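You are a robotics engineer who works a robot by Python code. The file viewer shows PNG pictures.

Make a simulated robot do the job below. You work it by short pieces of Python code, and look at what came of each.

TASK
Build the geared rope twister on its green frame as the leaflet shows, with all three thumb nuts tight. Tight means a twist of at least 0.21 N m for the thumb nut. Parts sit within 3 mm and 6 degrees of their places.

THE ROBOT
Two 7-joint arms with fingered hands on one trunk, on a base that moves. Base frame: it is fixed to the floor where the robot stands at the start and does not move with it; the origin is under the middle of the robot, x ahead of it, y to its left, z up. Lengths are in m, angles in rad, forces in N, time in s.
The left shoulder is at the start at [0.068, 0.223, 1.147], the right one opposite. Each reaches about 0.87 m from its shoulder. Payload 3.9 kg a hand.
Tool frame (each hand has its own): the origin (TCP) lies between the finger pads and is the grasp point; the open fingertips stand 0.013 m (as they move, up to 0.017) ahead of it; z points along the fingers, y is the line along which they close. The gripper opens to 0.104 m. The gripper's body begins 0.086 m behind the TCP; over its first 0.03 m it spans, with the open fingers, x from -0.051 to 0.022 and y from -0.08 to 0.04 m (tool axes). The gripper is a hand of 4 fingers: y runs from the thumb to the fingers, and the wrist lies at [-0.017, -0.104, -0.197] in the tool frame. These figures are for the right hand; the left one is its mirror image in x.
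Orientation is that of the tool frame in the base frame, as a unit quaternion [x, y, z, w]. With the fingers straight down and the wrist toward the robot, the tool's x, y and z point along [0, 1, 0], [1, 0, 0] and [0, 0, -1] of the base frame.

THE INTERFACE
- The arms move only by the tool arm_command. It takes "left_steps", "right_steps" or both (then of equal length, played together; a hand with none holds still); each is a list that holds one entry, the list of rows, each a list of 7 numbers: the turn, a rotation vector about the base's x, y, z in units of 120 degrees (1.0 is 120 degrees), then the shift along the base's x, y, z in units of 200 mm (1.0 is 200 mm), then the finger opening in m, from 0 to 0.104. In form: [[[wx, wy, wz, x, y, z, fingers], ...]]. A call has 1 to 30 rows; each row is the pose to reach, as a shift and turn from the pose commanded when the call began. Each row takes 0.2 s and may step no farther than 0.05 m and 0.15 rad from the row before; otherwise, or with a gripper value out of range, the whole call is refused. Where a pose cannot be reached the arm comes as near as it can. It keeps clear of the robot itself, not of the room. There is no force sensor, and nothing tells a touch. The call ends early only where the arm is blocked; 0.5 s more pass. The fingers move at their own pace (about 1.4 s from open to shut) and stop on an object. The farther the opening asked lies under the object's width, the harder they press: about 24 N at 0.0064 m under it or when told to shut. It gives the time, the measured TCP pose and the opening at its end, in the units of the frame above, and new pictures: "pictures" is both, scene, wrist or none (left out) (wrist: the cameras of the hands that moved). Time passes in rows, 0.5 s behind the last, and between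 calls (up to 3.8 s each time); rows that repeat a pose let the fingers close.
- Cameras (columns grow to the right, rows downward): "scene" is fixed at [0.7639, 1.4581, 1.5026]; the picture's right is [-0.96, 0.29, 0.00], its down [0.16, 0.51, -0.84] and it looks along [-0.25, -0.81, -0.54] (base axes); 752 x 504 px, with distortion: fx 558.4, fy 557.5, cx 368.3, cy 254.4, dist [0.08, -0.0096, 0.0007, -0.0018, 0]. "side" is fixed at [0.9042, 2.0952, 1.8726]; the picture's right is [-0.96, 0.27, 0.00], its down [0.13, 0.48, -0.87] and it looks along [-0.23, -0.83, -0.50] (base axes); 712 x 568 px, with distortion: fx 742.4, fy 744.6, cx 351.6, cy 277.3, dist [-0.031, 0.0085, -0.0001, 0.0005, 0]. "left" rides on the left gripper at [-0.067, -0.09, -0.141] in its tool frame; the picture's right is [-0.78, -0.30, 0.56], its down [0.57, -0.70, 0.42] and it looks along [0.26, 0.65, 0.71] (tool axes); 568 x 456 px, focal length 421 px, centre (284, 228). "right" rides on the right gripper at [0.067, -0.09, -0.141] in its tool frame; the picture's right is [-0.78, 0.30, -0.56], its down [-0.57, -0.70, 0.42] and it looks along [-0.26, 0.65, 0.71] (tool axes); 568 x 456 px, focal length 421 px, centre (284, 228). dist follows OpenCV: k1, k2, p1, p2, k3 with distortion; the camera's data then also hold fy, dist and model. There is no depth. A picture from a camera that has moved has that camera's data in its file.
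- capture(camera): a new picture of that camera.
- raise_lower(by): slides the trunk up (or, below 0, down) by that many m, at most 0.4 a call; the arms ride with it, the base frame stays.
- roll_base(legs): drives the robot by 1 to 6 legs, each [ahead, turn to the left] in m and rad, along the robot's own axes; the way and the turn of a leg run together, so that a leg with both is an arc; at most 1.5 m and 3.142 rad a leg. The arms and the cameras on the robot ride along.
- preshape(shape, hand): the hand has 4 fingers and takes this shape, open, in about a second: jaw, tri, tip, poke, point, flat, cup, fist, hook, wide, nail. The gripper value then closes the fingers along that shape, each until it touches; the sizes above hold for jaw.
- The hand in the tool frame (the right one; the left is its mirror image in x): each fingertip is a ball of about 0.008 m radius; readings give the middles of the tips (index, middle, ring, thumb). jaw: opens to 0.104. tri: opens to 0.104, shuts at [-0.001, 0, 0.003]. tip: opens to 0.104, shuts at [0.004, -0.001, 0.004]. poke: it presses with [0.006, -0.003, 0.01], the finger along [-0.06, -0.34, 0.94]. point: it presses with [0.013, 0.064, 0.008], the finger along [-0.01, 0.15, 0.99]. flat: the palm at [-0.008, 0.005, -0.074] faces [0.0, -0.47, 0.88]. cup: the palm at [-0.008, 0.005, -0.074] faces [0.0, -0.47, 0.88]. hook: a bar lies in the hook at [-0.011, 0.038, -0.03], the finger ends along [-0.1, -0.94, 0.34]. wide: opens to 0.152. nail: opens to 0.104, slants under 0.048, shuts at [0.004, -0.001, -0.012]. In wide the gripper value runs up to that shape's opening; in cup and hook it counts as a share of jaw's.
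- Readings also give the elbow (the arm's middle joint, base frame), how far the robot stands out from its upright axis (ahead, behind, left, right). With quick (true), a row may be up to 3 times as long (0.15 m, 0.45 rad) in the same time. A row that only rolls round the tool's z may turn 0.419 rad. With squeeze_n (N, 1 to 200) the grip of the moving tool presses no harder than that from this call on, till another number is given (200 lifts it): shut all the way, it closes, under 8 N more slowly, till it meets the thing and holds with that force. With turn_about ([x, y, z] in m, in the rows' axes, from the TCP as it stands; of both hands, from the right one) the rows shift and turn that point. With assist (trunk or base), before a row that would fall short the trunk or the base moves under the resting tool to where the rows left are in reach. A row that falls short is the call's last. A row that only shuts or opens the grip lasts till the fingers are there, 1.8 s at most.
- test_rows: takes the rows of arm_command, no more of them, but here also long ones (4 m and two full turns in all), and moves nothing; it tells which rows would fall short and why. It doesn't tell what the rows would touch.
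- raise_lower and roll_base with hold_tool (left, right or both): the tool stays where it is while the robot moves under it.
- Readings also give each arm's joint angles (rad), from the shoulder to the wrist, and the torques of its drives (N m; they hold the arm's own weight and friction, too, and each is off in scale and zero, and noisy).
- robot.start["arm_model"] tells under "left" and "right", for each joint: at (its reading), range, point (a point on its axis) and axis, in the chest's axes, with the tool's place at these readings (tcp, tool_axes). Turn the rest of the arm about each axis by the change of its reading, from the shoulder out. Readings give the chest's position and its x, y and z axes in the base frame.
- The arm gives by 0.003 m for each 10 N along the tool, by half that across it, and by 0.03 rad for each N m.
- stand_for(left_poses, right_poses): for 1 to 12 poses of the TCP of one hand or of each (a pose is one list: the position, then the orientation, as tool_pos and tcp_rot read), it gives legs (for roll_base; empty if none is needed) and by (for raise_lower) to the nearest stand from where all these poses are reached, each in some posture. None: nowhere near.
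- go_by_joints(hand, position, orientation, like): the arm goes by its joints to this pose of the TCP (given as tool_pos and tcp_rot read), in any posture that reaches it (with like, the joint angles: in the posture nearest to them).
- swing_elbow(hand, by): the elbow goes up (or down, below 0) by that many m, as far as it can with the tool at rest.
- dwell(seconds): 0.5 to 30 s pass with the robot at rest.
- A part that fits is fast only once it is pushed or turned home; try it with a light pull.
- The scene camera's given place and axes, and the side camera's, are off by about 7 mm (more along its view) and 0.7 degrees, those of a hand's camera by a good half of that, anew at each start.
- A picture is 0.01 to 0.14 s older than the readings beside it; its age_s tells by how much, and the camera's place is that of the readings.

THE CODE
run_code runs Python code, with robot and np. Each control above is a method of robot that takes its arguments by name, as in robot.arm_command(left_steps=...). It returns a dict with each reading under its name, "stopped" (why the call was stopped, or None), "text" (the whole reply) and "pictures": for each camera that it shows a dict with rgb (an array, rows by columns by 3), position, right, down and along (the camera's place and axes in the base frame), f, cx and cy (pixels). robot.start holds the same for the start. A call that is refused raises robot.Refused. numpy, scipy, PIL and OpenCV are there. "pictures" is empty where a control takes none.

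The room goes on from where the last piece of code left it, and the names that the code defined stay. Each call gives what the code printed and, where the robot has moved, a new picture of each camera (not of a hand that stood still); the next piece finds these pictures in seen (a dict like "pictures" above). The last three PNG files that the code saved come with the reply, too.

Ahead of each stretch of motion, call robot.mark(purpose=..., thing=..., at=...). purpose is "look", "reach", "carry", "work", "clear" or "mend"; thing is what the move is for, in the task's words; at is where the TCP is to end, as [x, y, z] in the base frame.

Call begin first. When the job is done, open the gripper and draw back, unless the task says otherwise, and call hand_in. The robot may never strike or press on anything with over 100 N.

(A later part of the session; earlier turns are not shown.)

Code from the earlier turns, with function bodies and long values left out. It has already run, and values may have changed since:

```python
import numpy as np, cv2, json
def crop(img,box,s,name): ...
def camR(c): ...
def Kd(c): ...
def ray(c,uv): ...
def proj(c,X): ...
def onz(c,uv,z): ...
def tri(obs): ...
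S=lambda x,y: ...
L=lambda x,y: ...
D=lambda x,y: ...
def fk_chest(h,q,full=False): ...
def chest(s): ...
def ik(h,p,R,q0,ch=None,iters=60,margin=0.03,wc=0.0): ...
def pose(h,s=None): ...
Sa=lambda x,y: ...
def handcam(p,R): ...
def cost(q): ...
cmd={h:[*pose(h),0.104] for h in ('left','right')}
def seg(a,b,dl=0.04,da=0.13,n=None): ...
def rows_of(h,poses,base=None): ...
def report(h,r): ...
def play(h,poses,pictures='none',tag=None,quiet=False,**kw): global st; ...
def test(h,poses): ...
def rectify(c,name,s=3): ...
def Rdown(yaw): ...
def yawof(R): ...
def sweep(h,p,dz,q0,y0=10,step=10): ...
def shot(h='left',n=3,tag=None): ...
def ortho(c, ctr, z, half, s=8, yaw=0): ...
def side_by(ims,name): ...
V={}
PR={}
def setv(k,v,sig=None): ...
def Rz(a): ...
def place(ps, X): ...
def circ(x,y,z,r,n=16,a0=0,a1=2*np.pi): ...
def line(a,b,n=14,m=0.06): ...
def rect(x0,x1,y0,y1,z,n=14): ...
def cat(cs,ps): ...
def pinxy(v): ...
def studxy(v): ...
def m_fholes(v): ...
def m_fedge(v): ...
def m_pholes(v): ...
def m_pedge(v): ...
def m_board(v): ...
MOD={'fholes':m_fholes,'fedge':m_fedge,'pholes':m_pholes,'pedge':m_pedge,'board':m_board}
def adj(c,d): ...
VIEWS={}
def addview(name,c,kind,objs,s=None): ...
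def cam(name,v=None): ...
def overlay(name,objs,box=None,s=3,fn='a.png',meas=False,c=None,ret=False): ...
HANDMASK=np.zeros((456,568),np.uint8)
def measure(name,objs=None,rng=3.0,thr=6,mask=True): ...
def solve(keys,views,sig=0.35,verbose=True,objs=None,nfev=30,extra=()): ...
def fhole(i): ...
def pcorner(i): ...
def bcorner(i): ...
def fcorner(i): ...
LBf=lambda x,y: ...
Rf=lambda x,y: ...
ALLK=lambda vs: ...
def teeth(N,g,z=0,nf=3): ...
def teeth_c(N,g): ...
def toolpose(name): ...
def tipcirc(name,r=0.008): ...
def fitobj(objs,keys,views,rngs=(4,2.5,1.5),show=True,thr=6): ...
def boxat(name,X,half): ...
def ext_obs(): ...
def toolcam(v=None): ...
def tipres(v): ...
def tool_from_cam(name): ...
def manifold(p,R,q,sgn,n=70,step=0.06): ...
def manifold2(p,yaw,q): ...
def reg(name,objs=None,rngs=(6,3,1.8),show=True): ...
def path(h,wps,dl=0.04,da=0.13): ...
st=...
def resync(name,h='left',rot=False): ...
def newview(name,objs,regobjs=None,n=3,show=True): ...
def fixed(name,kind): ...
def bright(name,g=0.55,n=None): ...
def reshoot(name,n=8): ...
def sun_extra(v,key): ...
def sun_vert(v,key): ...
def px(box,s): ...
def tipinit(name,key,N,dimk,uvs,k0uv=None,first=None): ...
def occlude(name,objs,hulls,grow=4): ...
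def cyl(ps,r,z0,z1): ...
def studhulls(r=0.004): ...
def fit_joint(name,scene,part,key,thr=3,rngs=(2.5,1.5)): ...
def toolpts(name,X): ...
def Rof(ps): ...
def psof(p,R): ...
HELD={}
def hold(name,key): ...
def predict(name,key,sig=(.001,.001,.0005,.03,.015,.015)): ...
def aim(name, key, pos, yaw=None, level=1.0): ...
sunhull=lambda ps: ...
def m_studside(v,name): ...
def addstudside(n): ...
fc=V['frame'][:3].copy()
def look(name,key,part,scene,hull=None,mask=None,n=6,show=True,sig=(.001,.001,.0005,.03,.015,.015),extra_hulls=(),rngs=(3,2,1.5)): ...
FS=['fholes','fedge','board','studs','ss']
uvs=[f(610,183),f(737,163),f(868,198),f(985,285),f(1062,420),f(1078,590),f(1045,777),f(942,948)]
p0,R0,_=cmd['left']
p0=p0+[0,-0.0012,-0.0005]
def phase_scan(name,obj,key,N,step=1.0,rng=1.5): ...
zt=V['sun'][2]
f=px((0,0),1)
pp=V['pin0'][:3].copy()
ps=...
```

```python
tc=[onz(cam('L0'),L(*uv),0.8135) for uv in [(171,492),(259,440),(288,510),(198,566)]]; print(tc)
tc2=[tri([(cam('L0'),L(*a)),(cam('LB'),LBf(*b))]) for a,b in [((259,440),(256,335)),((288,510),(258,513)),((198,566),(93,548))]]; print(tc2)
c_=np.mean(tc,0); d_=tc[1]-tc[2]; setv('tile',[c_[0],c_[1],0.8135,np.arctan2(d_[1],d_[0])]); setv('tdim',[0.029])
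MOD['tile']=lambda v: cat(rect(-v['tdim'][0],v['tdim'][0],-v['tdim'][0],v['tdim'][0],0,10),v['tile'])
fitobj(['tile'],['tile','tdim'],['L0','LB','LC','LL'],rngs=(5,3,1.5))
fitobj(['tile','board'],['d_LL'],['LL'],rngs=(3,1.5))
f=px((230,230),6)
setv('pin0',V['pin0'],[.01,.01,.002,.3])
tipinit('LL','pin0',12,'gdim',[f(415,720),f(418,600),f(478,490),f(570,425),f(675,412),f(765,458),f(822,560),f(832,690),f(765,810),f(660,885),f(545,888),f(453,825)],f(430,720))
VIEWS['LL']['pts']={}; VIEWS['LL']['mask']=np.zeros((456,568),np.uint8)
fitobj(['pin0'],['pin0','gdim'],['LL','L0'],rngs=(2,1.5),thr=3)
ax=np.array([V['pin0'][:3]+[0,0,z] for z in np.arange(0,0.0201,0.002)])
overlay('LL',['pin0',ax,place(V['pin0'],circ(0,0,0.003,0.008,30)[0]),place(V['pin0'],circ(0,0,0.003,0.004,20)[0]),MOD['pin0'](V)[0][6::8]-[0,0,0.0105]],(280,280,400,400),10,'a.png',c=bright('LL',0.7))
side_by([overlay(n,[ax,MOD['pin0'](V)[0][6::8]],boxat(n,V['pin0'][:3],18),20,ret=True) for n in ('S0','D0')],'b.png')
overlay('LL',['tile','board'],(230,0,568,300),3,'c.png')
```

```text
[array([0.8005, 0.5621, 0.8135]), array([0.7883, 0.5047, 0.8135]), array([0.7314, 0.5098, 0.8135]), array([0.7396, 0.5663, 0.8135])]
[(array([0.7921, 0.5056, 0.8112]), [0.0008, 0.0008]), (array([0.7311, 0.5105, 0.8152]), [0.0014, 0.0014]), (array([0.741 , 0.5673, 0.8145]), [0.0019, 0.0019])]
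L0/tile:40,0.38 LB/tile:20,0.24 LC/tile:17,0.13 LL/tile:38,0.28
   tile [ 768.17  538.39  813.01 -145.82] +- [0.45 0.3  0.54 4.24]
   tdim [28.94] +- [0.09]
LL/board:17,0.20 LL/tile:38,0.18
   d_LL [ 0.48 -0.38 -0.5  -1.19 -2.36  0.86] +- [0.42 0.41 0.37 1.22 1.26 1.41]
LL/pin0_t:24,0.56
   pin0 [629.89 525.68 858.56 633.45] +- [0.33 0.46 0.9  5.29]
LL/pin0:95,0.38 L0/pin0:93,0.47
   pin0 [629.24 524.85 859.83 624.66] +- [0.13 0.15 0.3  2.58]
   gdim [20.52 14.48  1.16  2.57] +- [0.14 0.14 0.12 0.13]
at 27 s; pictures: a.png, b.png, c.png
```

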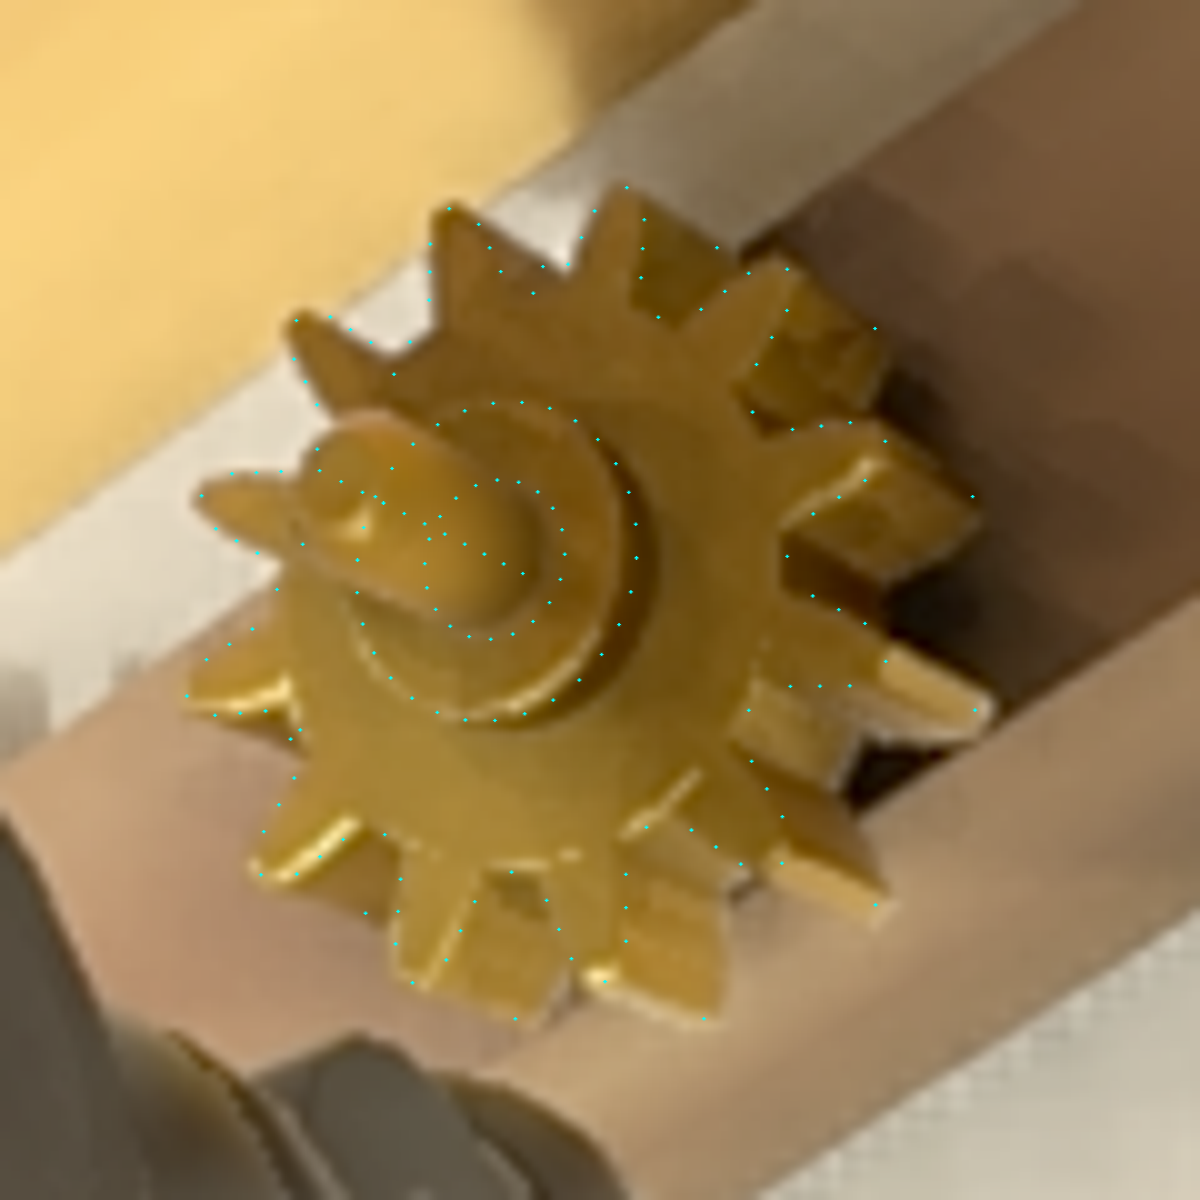

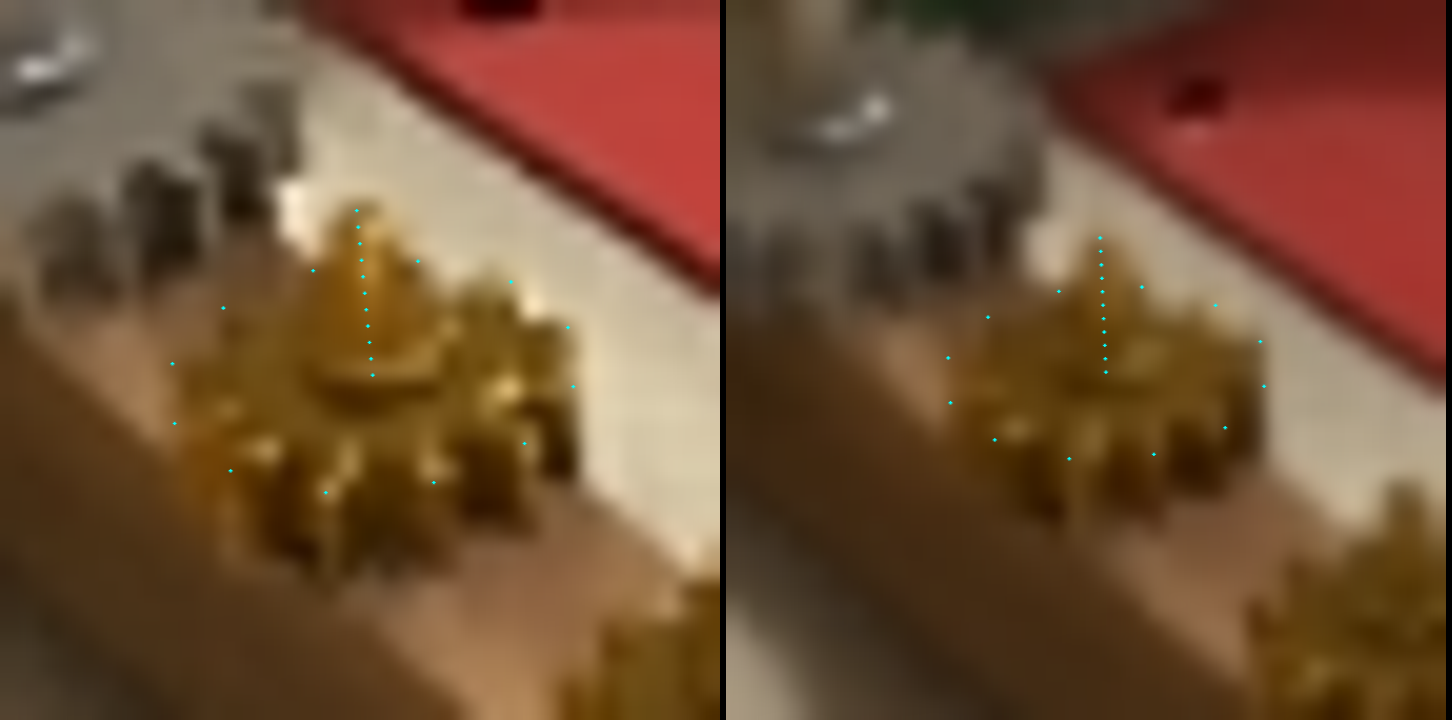

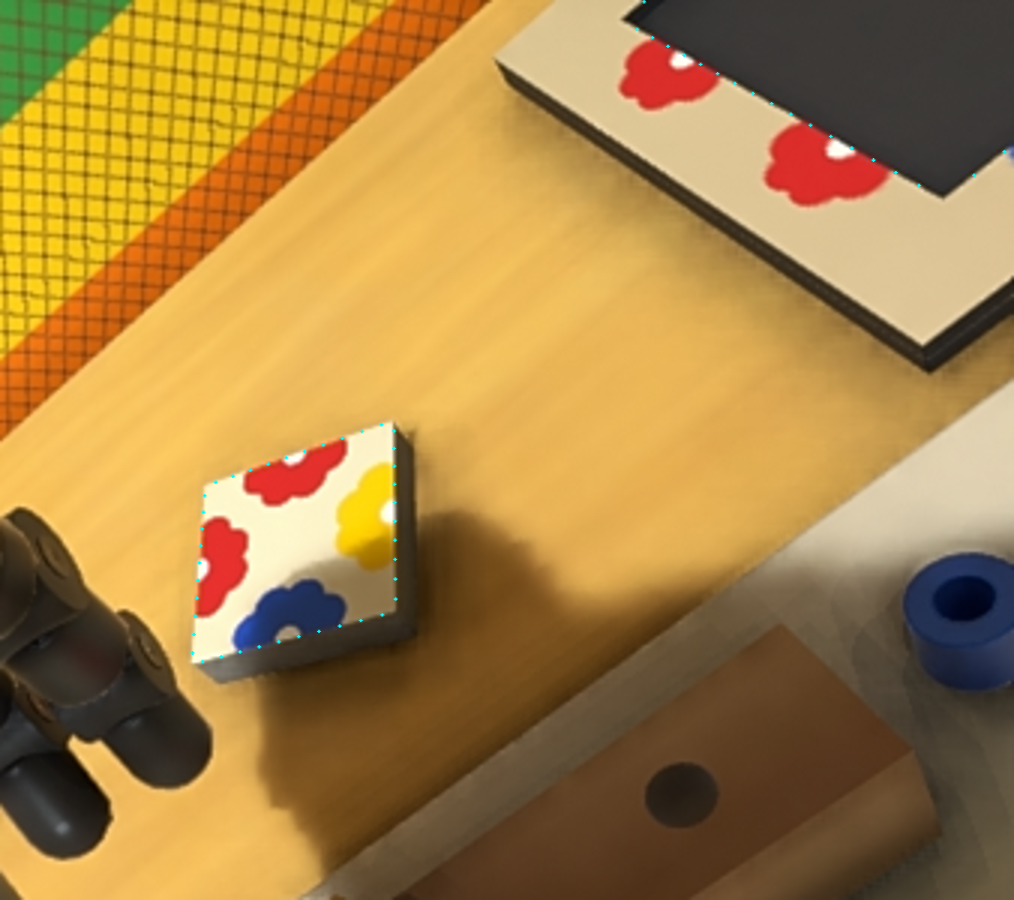

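```python
def grasp_target(name,ps,yaw,dz,dy=0.0,dx=0.0):
    p,R=tool_from_cam(name); Rg=Rdown(yaw); want=ps[:3]+[0,0,dz]+Rg[:,1]*dy+Rg[:,0]*dx
    return cmd['left'][0]+(want-p),Rg
gy=np.degrees(V['pin0'][3])-15; print(gy)
g,Rg=grasp_target('LL',V['pin0'],gy,-0.001)
r=play('left',path('left',[(g+[0,0,0.022],Rg,0.057,1),(g,Rg,0.056,2)]))
M2=np.zeros((456,568),np.uint8); cv2.fillPoly(M2,[np.array([(0,195),(150,132),(245,160),(305,240),(290,268),(262,288),(235,290),(250,330),(275,355),(292,382),(335,385),(350,410),(345,456),(0,456)])],1)
look('LM',None,None,['board','tile','pin0'],mask=M2)
p,R=tool_from_cam('LM'); print('pinion in tool',R.T@(V['pin0'][:3]-p)*1000, r['left_fingertips'])
overlay('LM',['pin0','tile'],(200,200,400,420),5,'a.png',c=bright('LM',0.7))
```

```text
20.790427745509724
t=28.3 left pos [0.6295 0.5252 0.8574] err [-0.269   0.3299 -1.6915] rot err [ 0.0016 -0.0011 -0.0019] gap 0.0557 stopped None
   q [ 0.354  0.857 -0.037  1.449  0.606 -1.203  0.415] tau [13.05 10.36  7.91  5.28 -0.85  0.74 -0.04] chest [0.0006, 0.0004, 1.1455]
LM/tile:39,0.22 LM/pin0:67,0.47 LM/board:1,0.00
   d_LM [ 1.27 -0.55  0.39 -1.23  0.66  3.07] +- [0.23 0.28 0.3  1.2  1.05 1.23]
LM tool [630.2964 524.3923 859.4334] err [ 0.5274 -0.4778  0.3419] rot [ 0.0005 -0.0026 -0.0006]
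pinion in tool [ 0.8057 -0.8213 -0.4002] [[-0.0101, 0.0356, 0.0038], [0.0112, 0.035, 0.0038], [0.0302, -0.0068, -0.0546], [0.0005, -0.0374, 0.0027]]
at 28 s; pictures: scene, left, side, a.png
```

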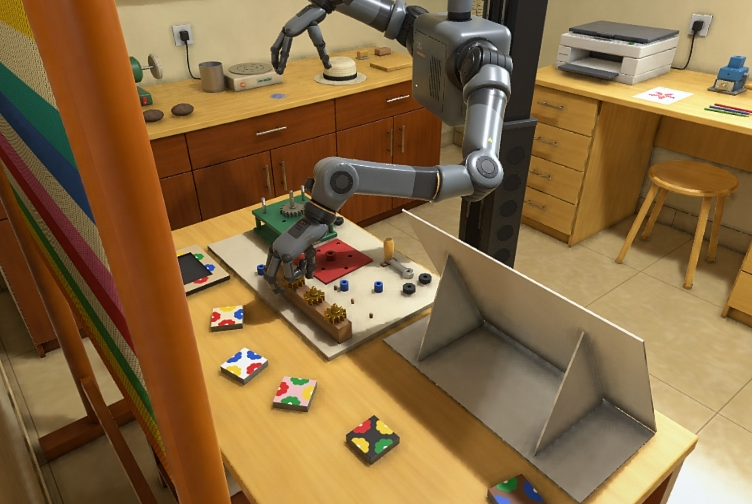

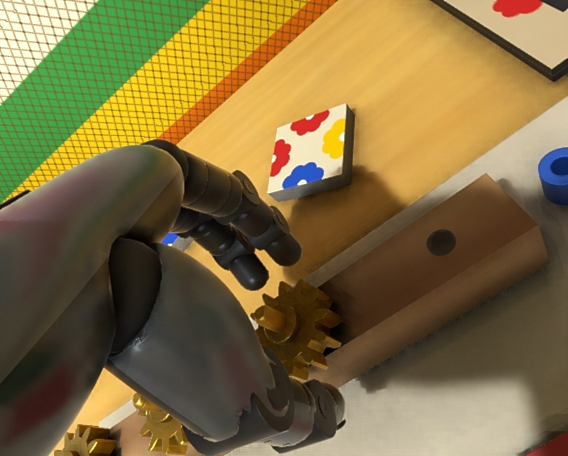

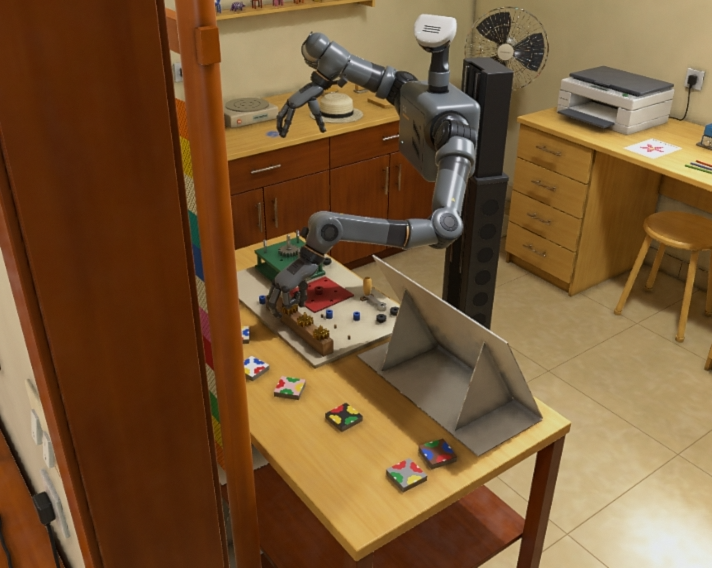

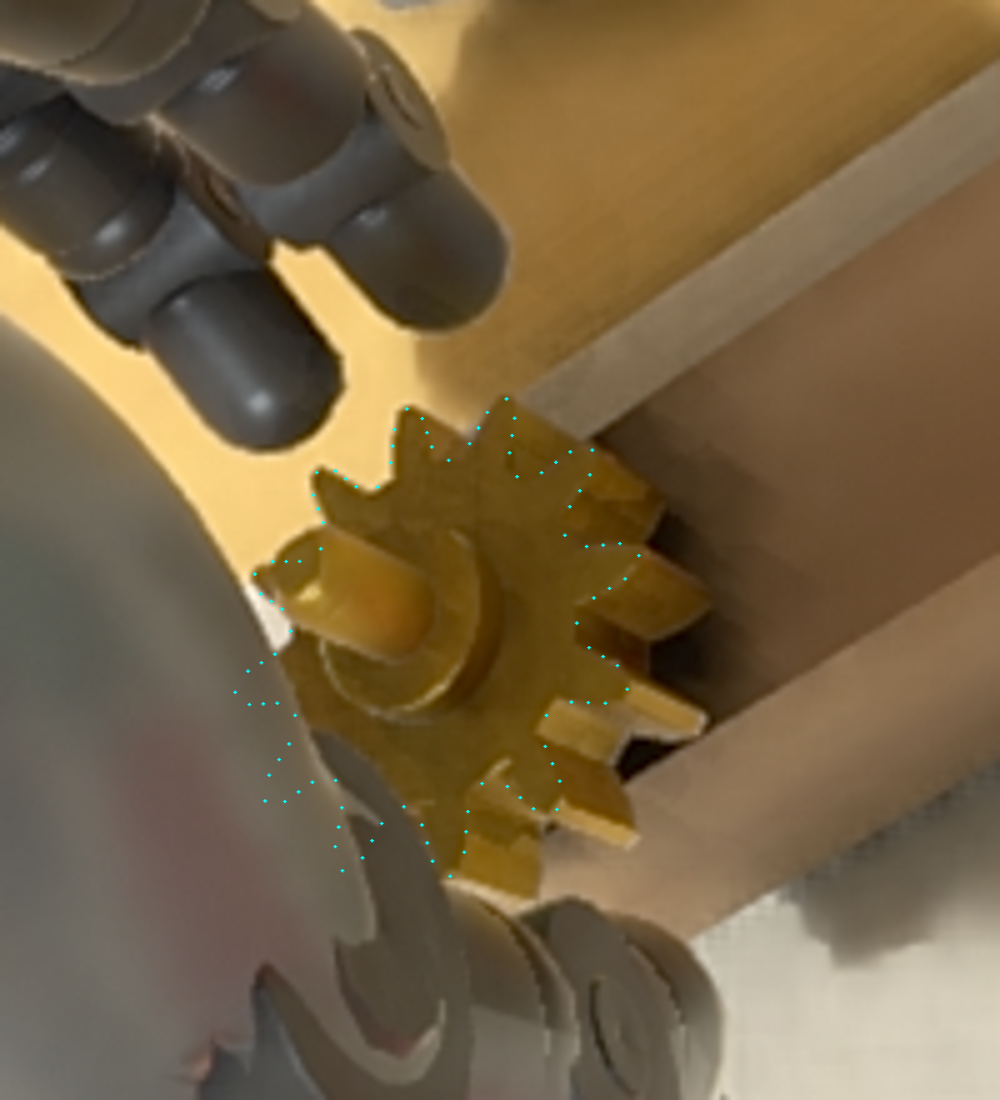

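```python
p0=cmd['left'][0].copy()
r=play('left',[(p0,Rg,0.0)],squeeze_n=12); print(r['left_fingertips'])
hole=lambda i: place(V['frame'],[(*pinxy(V)[i],0)])[0]
robot.mark(purpose='carry',thing='first pinion',at=[float(x) for x in hole(0)+[0,0,0.02]])
r=play('left',path('left',[(p0+[0,0,0.008],Rg,0,1),(p0+[0,0,0.025],Rg,0,1),(p0+[0,0,0.05],Rg,0,1),(p0+[0,-0.005,0.085],Rg,0,1),(p0+[-0.005,-0.04,0.11],Rg,0,1)])); print(r['left_fingertips'])
MOD['pinH']=lambda v: cat(teeth_c(12,v['gdim']),v['pinH'])
setv('pinH',np.r_[V['pin0'],0,0]); hold('LM','pinH')
pinhull=lambda ps: np.vstack([cyl(ps,0.021,-0.0105,0),cyl(ps,0.004,-0.05,0.019)])
look('LN','pinH',None,['board','tile'],pinhull,M2)
overlay('LN',['pinH'],(220,230,400,410),7,'a.png',c=bright('LN',0.6))
fixed('S4','S'); fixed('D4','D')
ax=lambda ps,a,b: place(ps,[(0,0,z) for z in np.arange(a,b+1e-6,0.005)])
side_by([overlay(n,[ax(V['pinH'],-0.06,0.02),toolpts('LN',st['left_fingertips'])],boxat(n,V['pinH'][:3]+[0,0,0.015],50),7.5,c=bright(n,0.7),ret=True) for n in ('S4','D4')],'b.png')
```

```text
t=29.8 left pos [0.629  0.5249 0.858 ] err [-0.769   0.0299 -1.0915] rot err [ 0.0016 -0.0011 -0.0019] gap 0.0311 stopped None
   q [ 0.353  0.859 -0.037  1.449  0.606 -1.203  0.415] tau [13.55 10.5   7.91  5.72 -1.07  0.88  0.06] chest [0.0002, 0.0003, 1.1455]
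[[-0.0083, 0.0243, 0.0039], [0.0106, 0.0213, 0.0041], [0.0289, -0.0074, -0.056], [-0.0001, -0.0262, 0.0031]]
t=31.3 left pos [0.6242 0.4833 0.968 ] err [-0.569  -1.5701 -1.0915] rot err [ 0.0033 -0.0023 -0.0019] gap 0.0283 stopped None
   q [ 0.44   0.932 -0.003  1.644  0.656 -1.466  0.508] tau [14.82 10.12  8.3   4.76 -0.98  0.7  -0.02] chest [0.0006, -0.0007, 1.1477]
[[-0.0096, 0.0228, 0.004], [0.0105, 0.02, 0.0041], [0.0297, -0.0055, -0.0637], [-0.001, -0.0252, 0.0039]]
in hand [ 0.8057 -0.8213 -0.4002]
LN/board:35,0.17 LN/tile:39,0.31
   d_LN [ 0.27 -0.86  0.03 -2.55 -0.94 -1.57] +- [0.46 0.44 0.39 1.14 1.19 0.79]
LN tool [624.6643 484.0979 968.8379] err [-0.1047 -0.7722 -0.2535] rot [ 0.0023 -0.0039 -0.0027]
at 31 s; pictures: scene, left, side, a.png, b.png
```

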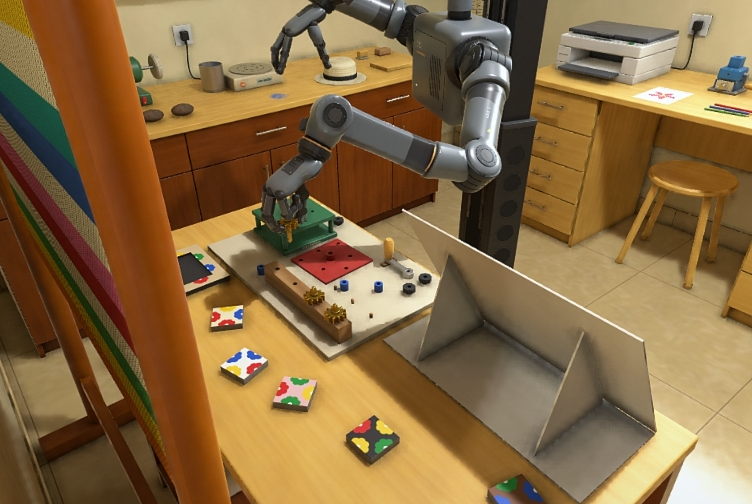

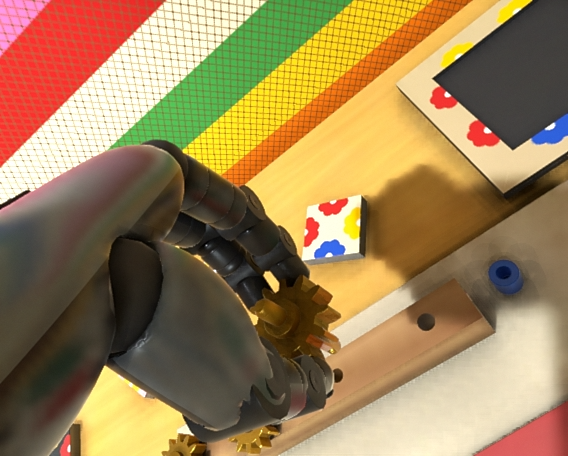

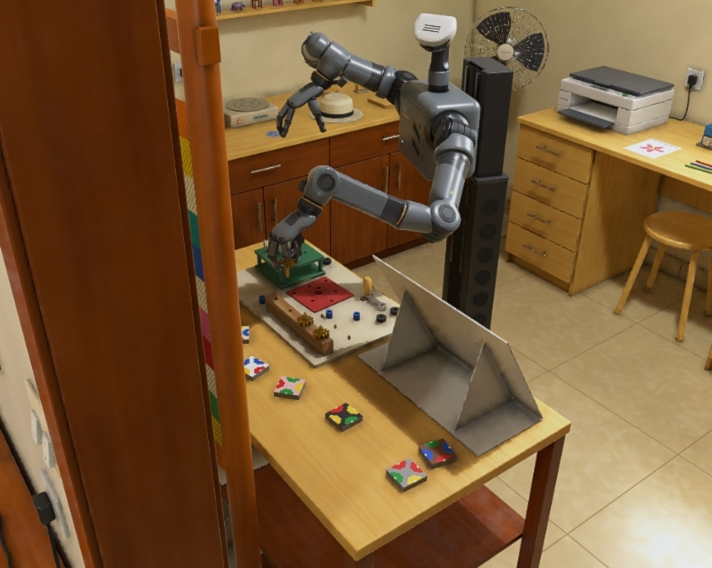

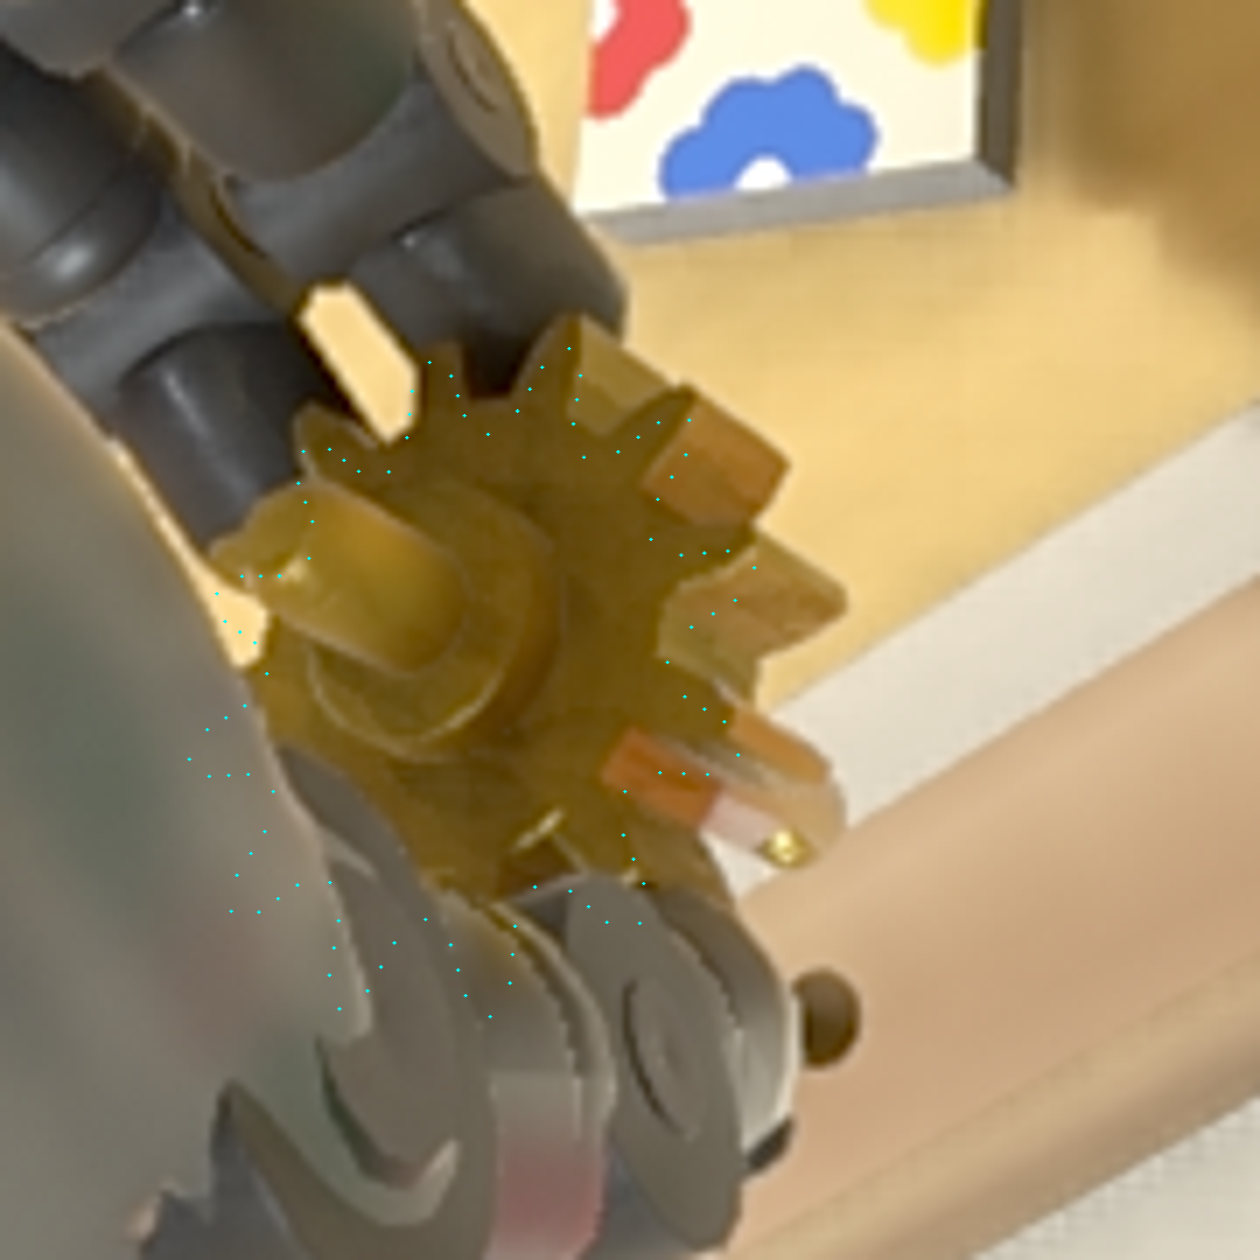

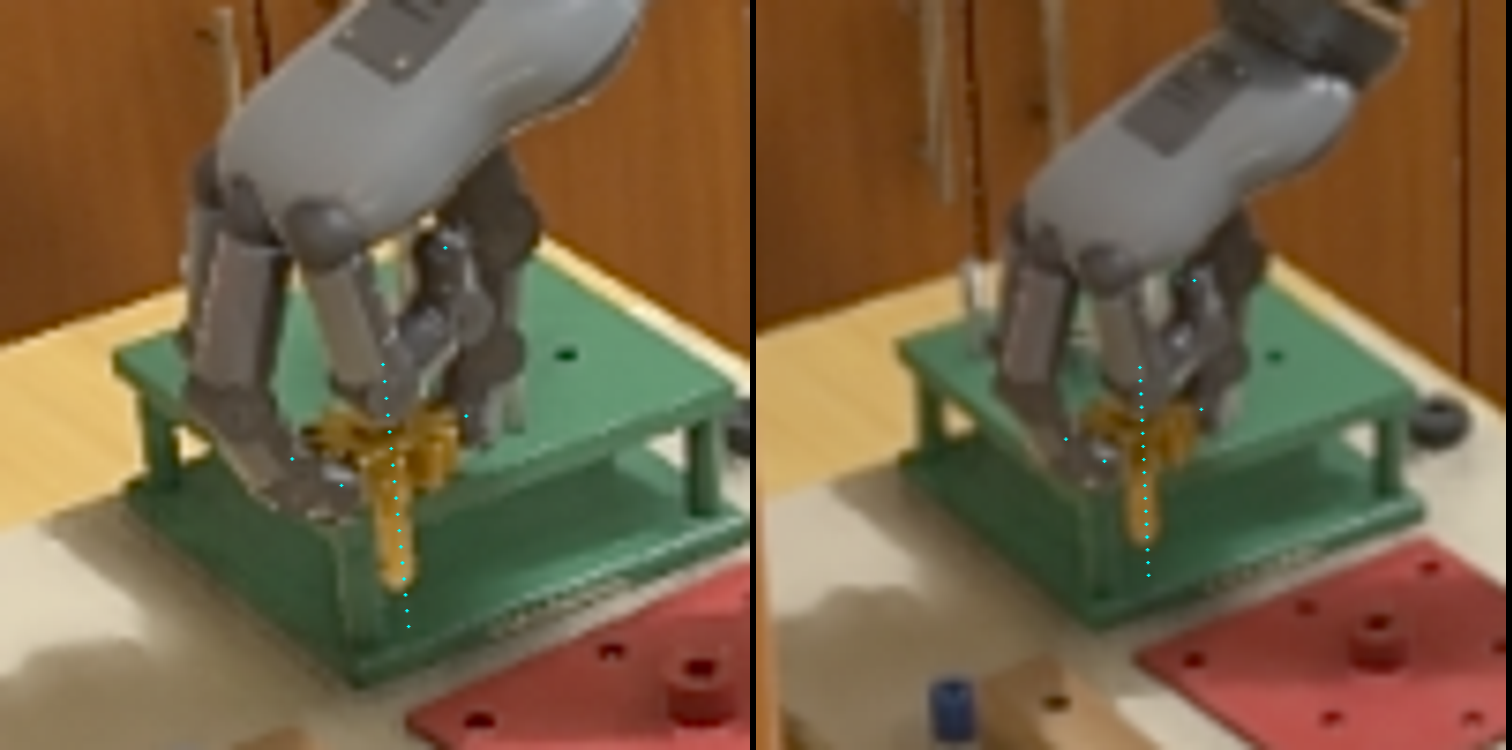

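```python
def sil(ps,cpos,r,zs):
    Rr=Rof(ps); c=Rr.T@(np.array(cpos)-ps[:3]); D_=np.hypot(c[0],c[1]); d=-c[:2]/D_; X=[]
    for sg in (1,-1):
        o=r*(sg*np.array([-d[1],d[0]])*np.sqrt(1-(r/D_)**2)-d*r/D_)
        X+=[(o[0],o[1],z) for z in zs]
    return np.array(X),np.tile([0,0,1.],(len(X),1))
def addsil(name,key,tag,r,zs):
    nm=f'{tag}_{name}'; cpos=VIEWS[name]['c']['position'] if VIEWS[name]['kind']!='L' else cam(name)['position']
    MOD[nm]=lambda v: cat([sil(v[key],cpos,r,zs)],v[key]); return nm
def gear_vis(name,key,N,dimk,th=0.0105):
    # silhouette edges of the teeth that face the camera: upright tip edges and lower flank edges
    return
f=px((220,230),7)
PR['pinH']=(V['pinH'].copy(),np.array([.005,.005,.0007,.3,.05,.05]))
tipinit('LN','pinH',12,'gdim',[f(212,553),f(308,408),f(440,343),f(572,318),f(686,388),f(750,533),f(738,715),f(636,875)],f(215,590))
VIEWS['LN']['pts']={}
M3=np.zeros((456,568),np.uint8); cv2.fillPoly(M3,[np.array([(0,195),(150,132),(245,160),(305,255),(262,272),(235,290),(255,330),(283,356),(310,354),(338,370),(335,410),(250,456),(0,456)])],1)
VIEWS['LN']['mask']=M3
MOD['pinHb']=lambda v: cat([line(Rz(np.pi*k/6)@(v['gdim'][0],s*v['gdim'][2],-0.002),Rz(np.pi*k/6)@(v['gdim'][0],s*v['gdim'][2],-0.009),3,0.1) for k in range(12) for s in (1,-1)],v['pinH'])
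MOD['pinHc']=lambda v: cat([circ(0,0,0.004,0.0078,24)],v['pinH'])
o1=addsil('LN','pinH','pin',0.0039,np.linspace(0.006,0.014,5)); o2=addsil('LN','pinH','shaft',0.0039,np.linspace(-0.043,-0.034,4))
occlude('LN',['pinH'],[cyl(V['pinH'],0.004,0.004,0.019)],grow=2)
fitobj(['pinH',o1],['pinH'],['LN'],rngs=(2.5,2,1.5),thr=2)
overlay('LN',['pinH',o1,o2,'pinHc',place(V['pinH'],circ(0,0,-0.044,0.004,20)[0]),place(V['pinH'],circ(0,0,-0.048,0.002,12)[0]),MOD['pinH'](V)[0][6::8]-[0,0,0.0105]],(220,230,400,410),7,'a.png',c=bright('LN',0.6))
hold('LN','pinH')
side_by([overlay(n,[addsil(n,'pinH','shaft',0.004,np.linspace(-0.044,-0.024,5)),ax(V['pinH'],-0.048,-0.048)],boxat(n,V['pinH'][:3]+[0,0,-0.02],20),18,c=bright(n,0.7),ret=True) for n in ('S4','D4')],'b.png')
pN,RN=tool_from_cam('LN'); f=px(boxat('S4',V['pinH'][:3]+[0,0,0.015],50),7.5)
for nm,uv,xt in [('midPIP',(228,400),0.011),('midDIP',(288,482),0.011),('midMCP',(245,215),0.011),('ringPIP',(372,392),0.032),('ringDIP',(455,320),0.032),('thIP',(492,360),-0.003),('thMCP',(498,225),-0.008)]:
    o,r_=ray(cam('S4'),f(*uv)); t=(xt-(o-pN)@RN[:,0])/(r_@RN[:,0]); print(nm,(RN.T@(o+t*r_-pN)*1000).round(1))
```

```text
LN/pinH_t:16,0.66
   pinH [626.23 484.95 968.82 617.92  27.62  27.64] +- [ 0.31  0.41  0.63  6.44 14.96 15.74]
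LN/pinH:47,0.44 LN/pin_LN:10,0.60
   pinH [625.97 484.75 969.37 600.29   2.26   9.67] +- [ 0.28  0.39  0.6   5.73 10.35 10.56]
in hand [ 0.1521  1.4572 -0.5243]
midPIP [ 11.   51.3 -31.6]
midDIP [11.  37.4 -3.1]
midMCP [ 11.   40.8 -79.6]
ringPIP [ 32.   22.3 -32.9]
ringDIP [ 32.   -3.1 -45. ]
thIP [ -3.  -33.5  -9.3]
thMCP [ -8.  -41.5 -44.6]
at 31 s; pictures: a.png, b.png
```

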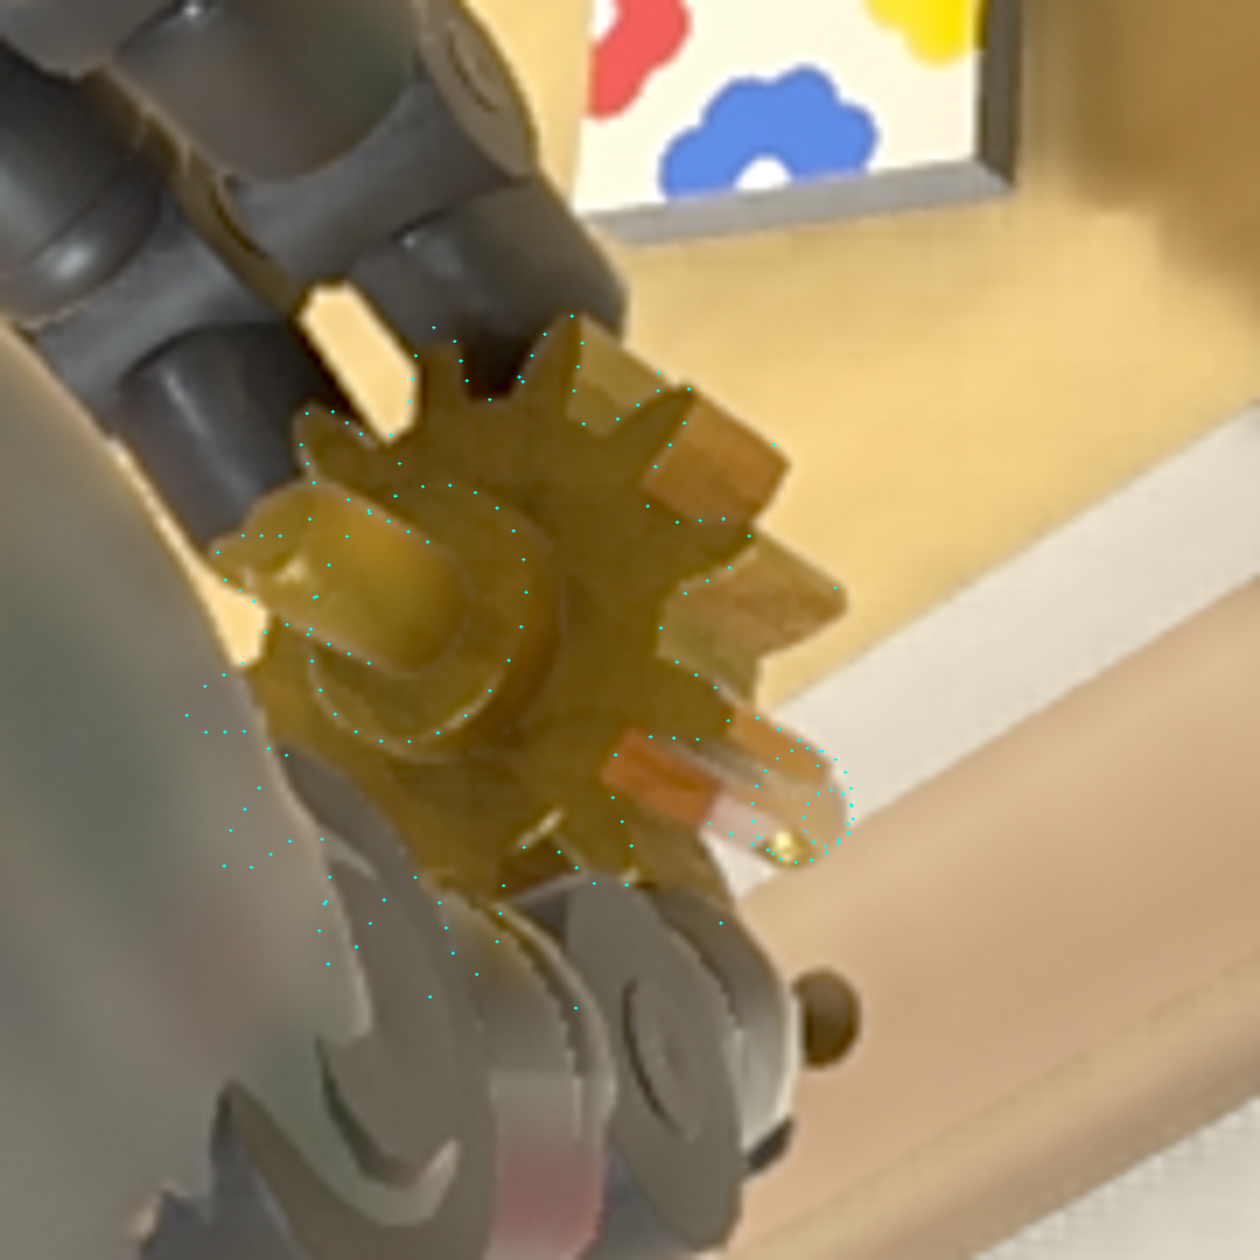

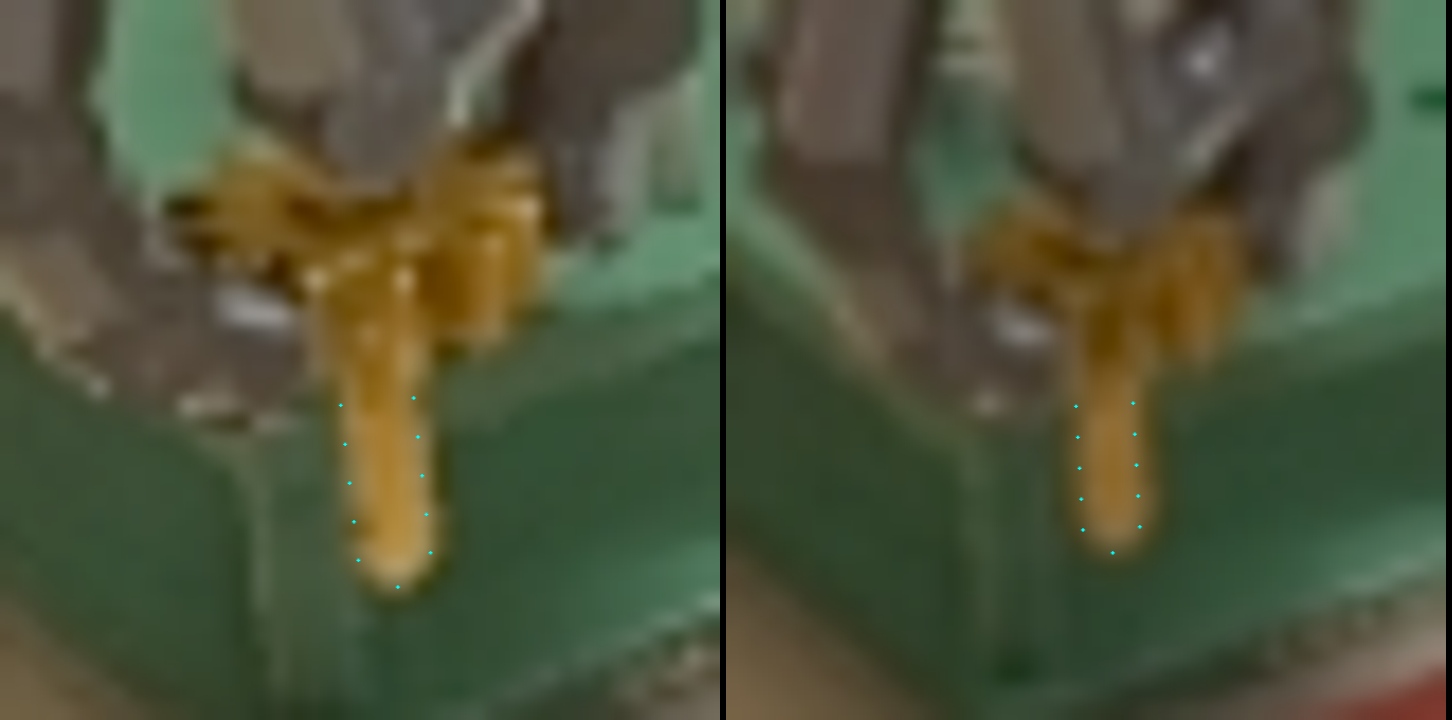

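```python
def handcaps(yf,yt):
    # tri shape, tool frame (m); yf, yt: fingertip distances of fingers and thumb
    d=yf-0.021; e=yt-0.025; C=[]
    for x in (-0.0105,0.0105):
        pts_=[(x,yf,0.004),(x,0.0374+d*0.85,-0.004-0.1*d),(x,0.0513+d*0.4,-0.0316),(x,0.041,-0.08)]
        C+=[(pts_[0],pts_[1],0.0085),(pts_[1],pts_[2],0.0095),(pts_[2],pts_[3],0.011)]
    C+=[((0.032,0.03,-0.078),(0.032,0.02,-0.029),0.011),((0.032,0.02,-0.029),(0.032,-0.003,-0.045),0.010),((0.032,-0.003,-0.045),(0.03,-0.005,-0.064),0.009)]
    C+=[((0,-yt,0.003),(-0.002,-0.034-e*0.8,-0.012),0.0095),((-0.002,-0.034-e*0.8,-0.012),(-0.008,-0.042-e*0.4,-0.046),0.012),((-0.008,-0.042-e*0.4,-0.046),(-0.008,-0.035,-0.1),0.018)]
    Xs=[];rs=[]
    for a,b,r_ in C:
        for t in np.linspace(0,1,8): Xs.append(np.array(a)*(1-t)+np.array(b)*t); rs.append(r_)
    return np.array(Xs),np.array(rs)
def dcyl(X,c,r,z0,z1):
    dr=np.hypot(X[:,0]-c[0],X[:,1]-c[1])-r; dz=np.maximum(z0-X[:,2],X[:,2]-z1)
    return np.where((dr>0)|(dz>0),np.hypot(np.maximum(dr,0),np.maximum(dz,0)),np.maximum(dr,dz))
def clear(p,R,yf,yt,obst):
    X,rs=handcaps(yf,yt); W=p+X@R.T
    return {k:round(float((dcyl(W,*o)-rs).min()*1000),1) for k,o in obst.items()}
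stud=lambda i: place(V['frame'],[[(0.054,0.04,0),(-0.054,0.04,0),(0,-0.054,0)][i]])[0]
zf=V['frame'][2]
OB={'sN':(stud(0),0.004,zf,zf+0.04),'sF':(stud(1),0.004,zf,zf+0.04),'sL':(stud(2),0.004,zf,zf+0.04),'sun':(fc,0.0296,zf,zf+0.0137),'shaft':(fc,0.005,zf,zf+0.0565)}
def meshyaw(i,sunyaw):
    d=hole(i)-fc; ph=np.degrees(np.arctan2(d[1],d[0])); return (ph+180-1.5*((np.degrees(sunyaw)-ph)%20)+15)%30   # tooth direction
rel=np.degrees(V['pinH'][3])-yawof(RN); print('tooth - hand',rel)
for i in range(3):
    ty=meshyaw(i,V['sunF'][3]); print('hole',i,hole(i),'tooth dir',ty)
    for k in range(-5,6):
        y=(ty-rel)%30+30*k; R_=Rdown(y); row=[]
        for h_ in (0.002,0.005,0.008):
            p_=hole(i)+[0,0,0.0137+h_]-R_@HELD['pinH'][0]
            a=clear(p_,R_,0.021,0.025,OB); b=clear(p_,R_,0.028,0.03,OB); m_={k_:min(a[k_],b[k_]) for k_ in a}; kk=min(m_,key=m_.get); row.append((kk,m_[kk]))
        print('   ',round(y,1),row)
```

```text
tooth - hand 13.761317971862368
hole 0 [0.5947 0.2258 0.8726] tooth dir 17.84207446940053
    -145.9 [('sN', -6.1), ('sN', -5.6), ('sN', -5.4)]
    -115.9 [('sun', -7.0), ('sun', -6.5), ('sun', -4.3)]
    -85.9 [('shaft', -13.3), ('shaft', -11.0), ('shaft', -10.6)]
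    -55.9 [('sun', -11.0), ('sun', -8.0), ('sun', -5.0)]
    -25.9 [('sun', -7.7), ('sun', -7.2), ('sun', -4.7)]
    4.1 [('sF', -4.1), ('sF', -3.8), ('sF', -3.7)]
    34.1 [('sF', -8.8), ('sF', -7.4), ('sF', -7.1)]
    64.1 [('sun', -11.0), ('sun', -8.0), ('sun', -5.0)]
    94.1 [('shaft', -12.4), ('shaft', -12.4), ('shaft', -12.4)]
    124.1 [('shaft', -14.2), ('shaft', -14.2), ('shaft', -14.2)]
    154.1 [('sun', -11.0), ('sun', -8.0), ('sun', -5.0)]
hole 1 [0.5349 0.2757 0.8726] tooth dir 17.8420744694007
    -145.9 [('sun', -7.7), ('sun', -7.2), ('sun', -4.7)]
    -115.9 [('sL', -4.0), ('sL', -4.0), ('sL', -3.9)]
    -85.9 [('sun', -3.7), ('sun', -3.6), ('shaft', -3.1)]
    -55.9 [('sun', -11.0), ('sun', -8.0), ('sun', -5.0)]
    -25.9 [('shaft', -12.4), ('shaft', -12.4), ('shaft', -12.4)]
    4.1 [('shaft', -14.2), ('shaft', -14.2), ('shaft', -14.2)]
    34.1 [('sun', -11.0), ('sun', -8.0), ('sun', -5.0)]
    64.1 [('sL', -7.2), ('sL', -7.0), ('sL', -6.7)]
    94.1 [('sL', 4.6), ('sL', 4.6), ('sL', 4.6)]
    124.1 [('sun', -7.0), ('sun', -6.5), ('sun', -4.3)]
    154.1 [('shaft', -13.3), ('shaft', -11.0), ('shaft', -10.6)]
hole 2 [0.608  0.3025 0.8726] tooth dir 17.84207446940053
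    -145.9 [('shaft', -12.4), ('shaft', -12.4), ('shaft', -12.4)]
    -115.9 [('shaft', -14.2), ('shaft', -14.2), ('shaft', -14.2)]
    -85.9 [('sun', -11.0), ('sun', -8.0), ('sun', -5.0)]
    -55.9 [('sun', -4.7), ('sun', -4.7), ('sun', -3.4)]
    -25.9 [('sL', -7.8), ('sL', -7.1), ('sL', -6.3)]
    4.1 [('sun', -7.0), ('sun', -6.5), ('sun', -4.3)]
    34.1 [('shaft', -13.3), ('shaft', -11.0), ('shaft', -10.6)]
    64.1 [('sun', -11.0), ('sun', -8.0), ('sun', -5.0)]
    94.1 [('sun', -7.7), ('sun', -7.2), ('sun', -4.7)]
    124.1 [('shaft', -0.4), ('shaft', 1.1), ('shaft', 3.2)]
    154.1 [('sL', -9.3), ('sL', -9.0), ('sL', -8.2)]
at 31 s; pictures: none, as the robot has not moved
```

```python
def minh(i,y,OBs=OB,yo=(0.026,0.029),t=None,marg=0.5):
    R_=Rdown(y); t=HELD['pinH'][0] if t is None else t
    for h_ in np.arange(0.001,0.05,0.001):
        p_=hole(i)+[0,0,0.0137+h_]-R_@t
        a=clear(p_,R_,0.021,0.025,OBs); b=clear(p_,R_,*yo,OBs)
        if min(min(a.values()),min(b.values()))>marg: return round(h_*1000)
    return 99
for i in range(3):
    print(i,{y:minh(i,y) for y in range(-120,161,5) if minh(i,y)<30})
```

```text
0 {-120: 13, -115: 14, -110: 14, -105: 14, -100: 16, -50: 14, -45: 14, -40: 14, -35: 14, -30: 14, -25: 14, -20: 13, -15: 11, -10: 7, -5: 1, 0: 16, 5: 26, 10: 28, 15: 27, 20: 23, 25: 15, 30: 21, 35: 26, 40: 28, 45: 27, 50: 26, 55: 26, 60: 25, 65: 23, 70: 18, 75: 14, 145: 14, 150: 14, 155: 14, 160: 14}
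1 {-120: 25, -115: 24, -110: 20, -105: 8, -100: 11, -95: 14, -90: 17, -85: 23, -80: 25, -75: 26, -70: 26, -65: 26, -60: 25, -55: 23, -50: 18, -45: 14, 25: 14, 30: 16, 35: 29, 55: 29, 60: 24, 85: 29, 90: 1, 95: 1, 100: 1, 105: 1, 110: 7, 115: 11, 120: 13, 125: 14, 130: 14, 135: 14, 140: 16}
2 {-95: 14, -90: 14, -85: 14, -80: 14, -75: 14, -70: 14, -65: 14, -60: 14, -55: 13, -50: 12, -45: 9, -40: 11, -35: 21, -30: 24, -25: 25, -20: 25, -15: 24, -10: 22, -5: 11, 0: 13, 5: 14, 10: 14, 15: 14, 20: 16, 70: 14, 75: 14, 80: 14, 85: 14, 90: 14, 95: 14, 100: 13, 105: 11, 110: 7, 115: 1, 120: 2, 125: 5, 130: 6, 135: 28, 160: 26}
at 31 s; pictures: none, as the robot has not moved
```

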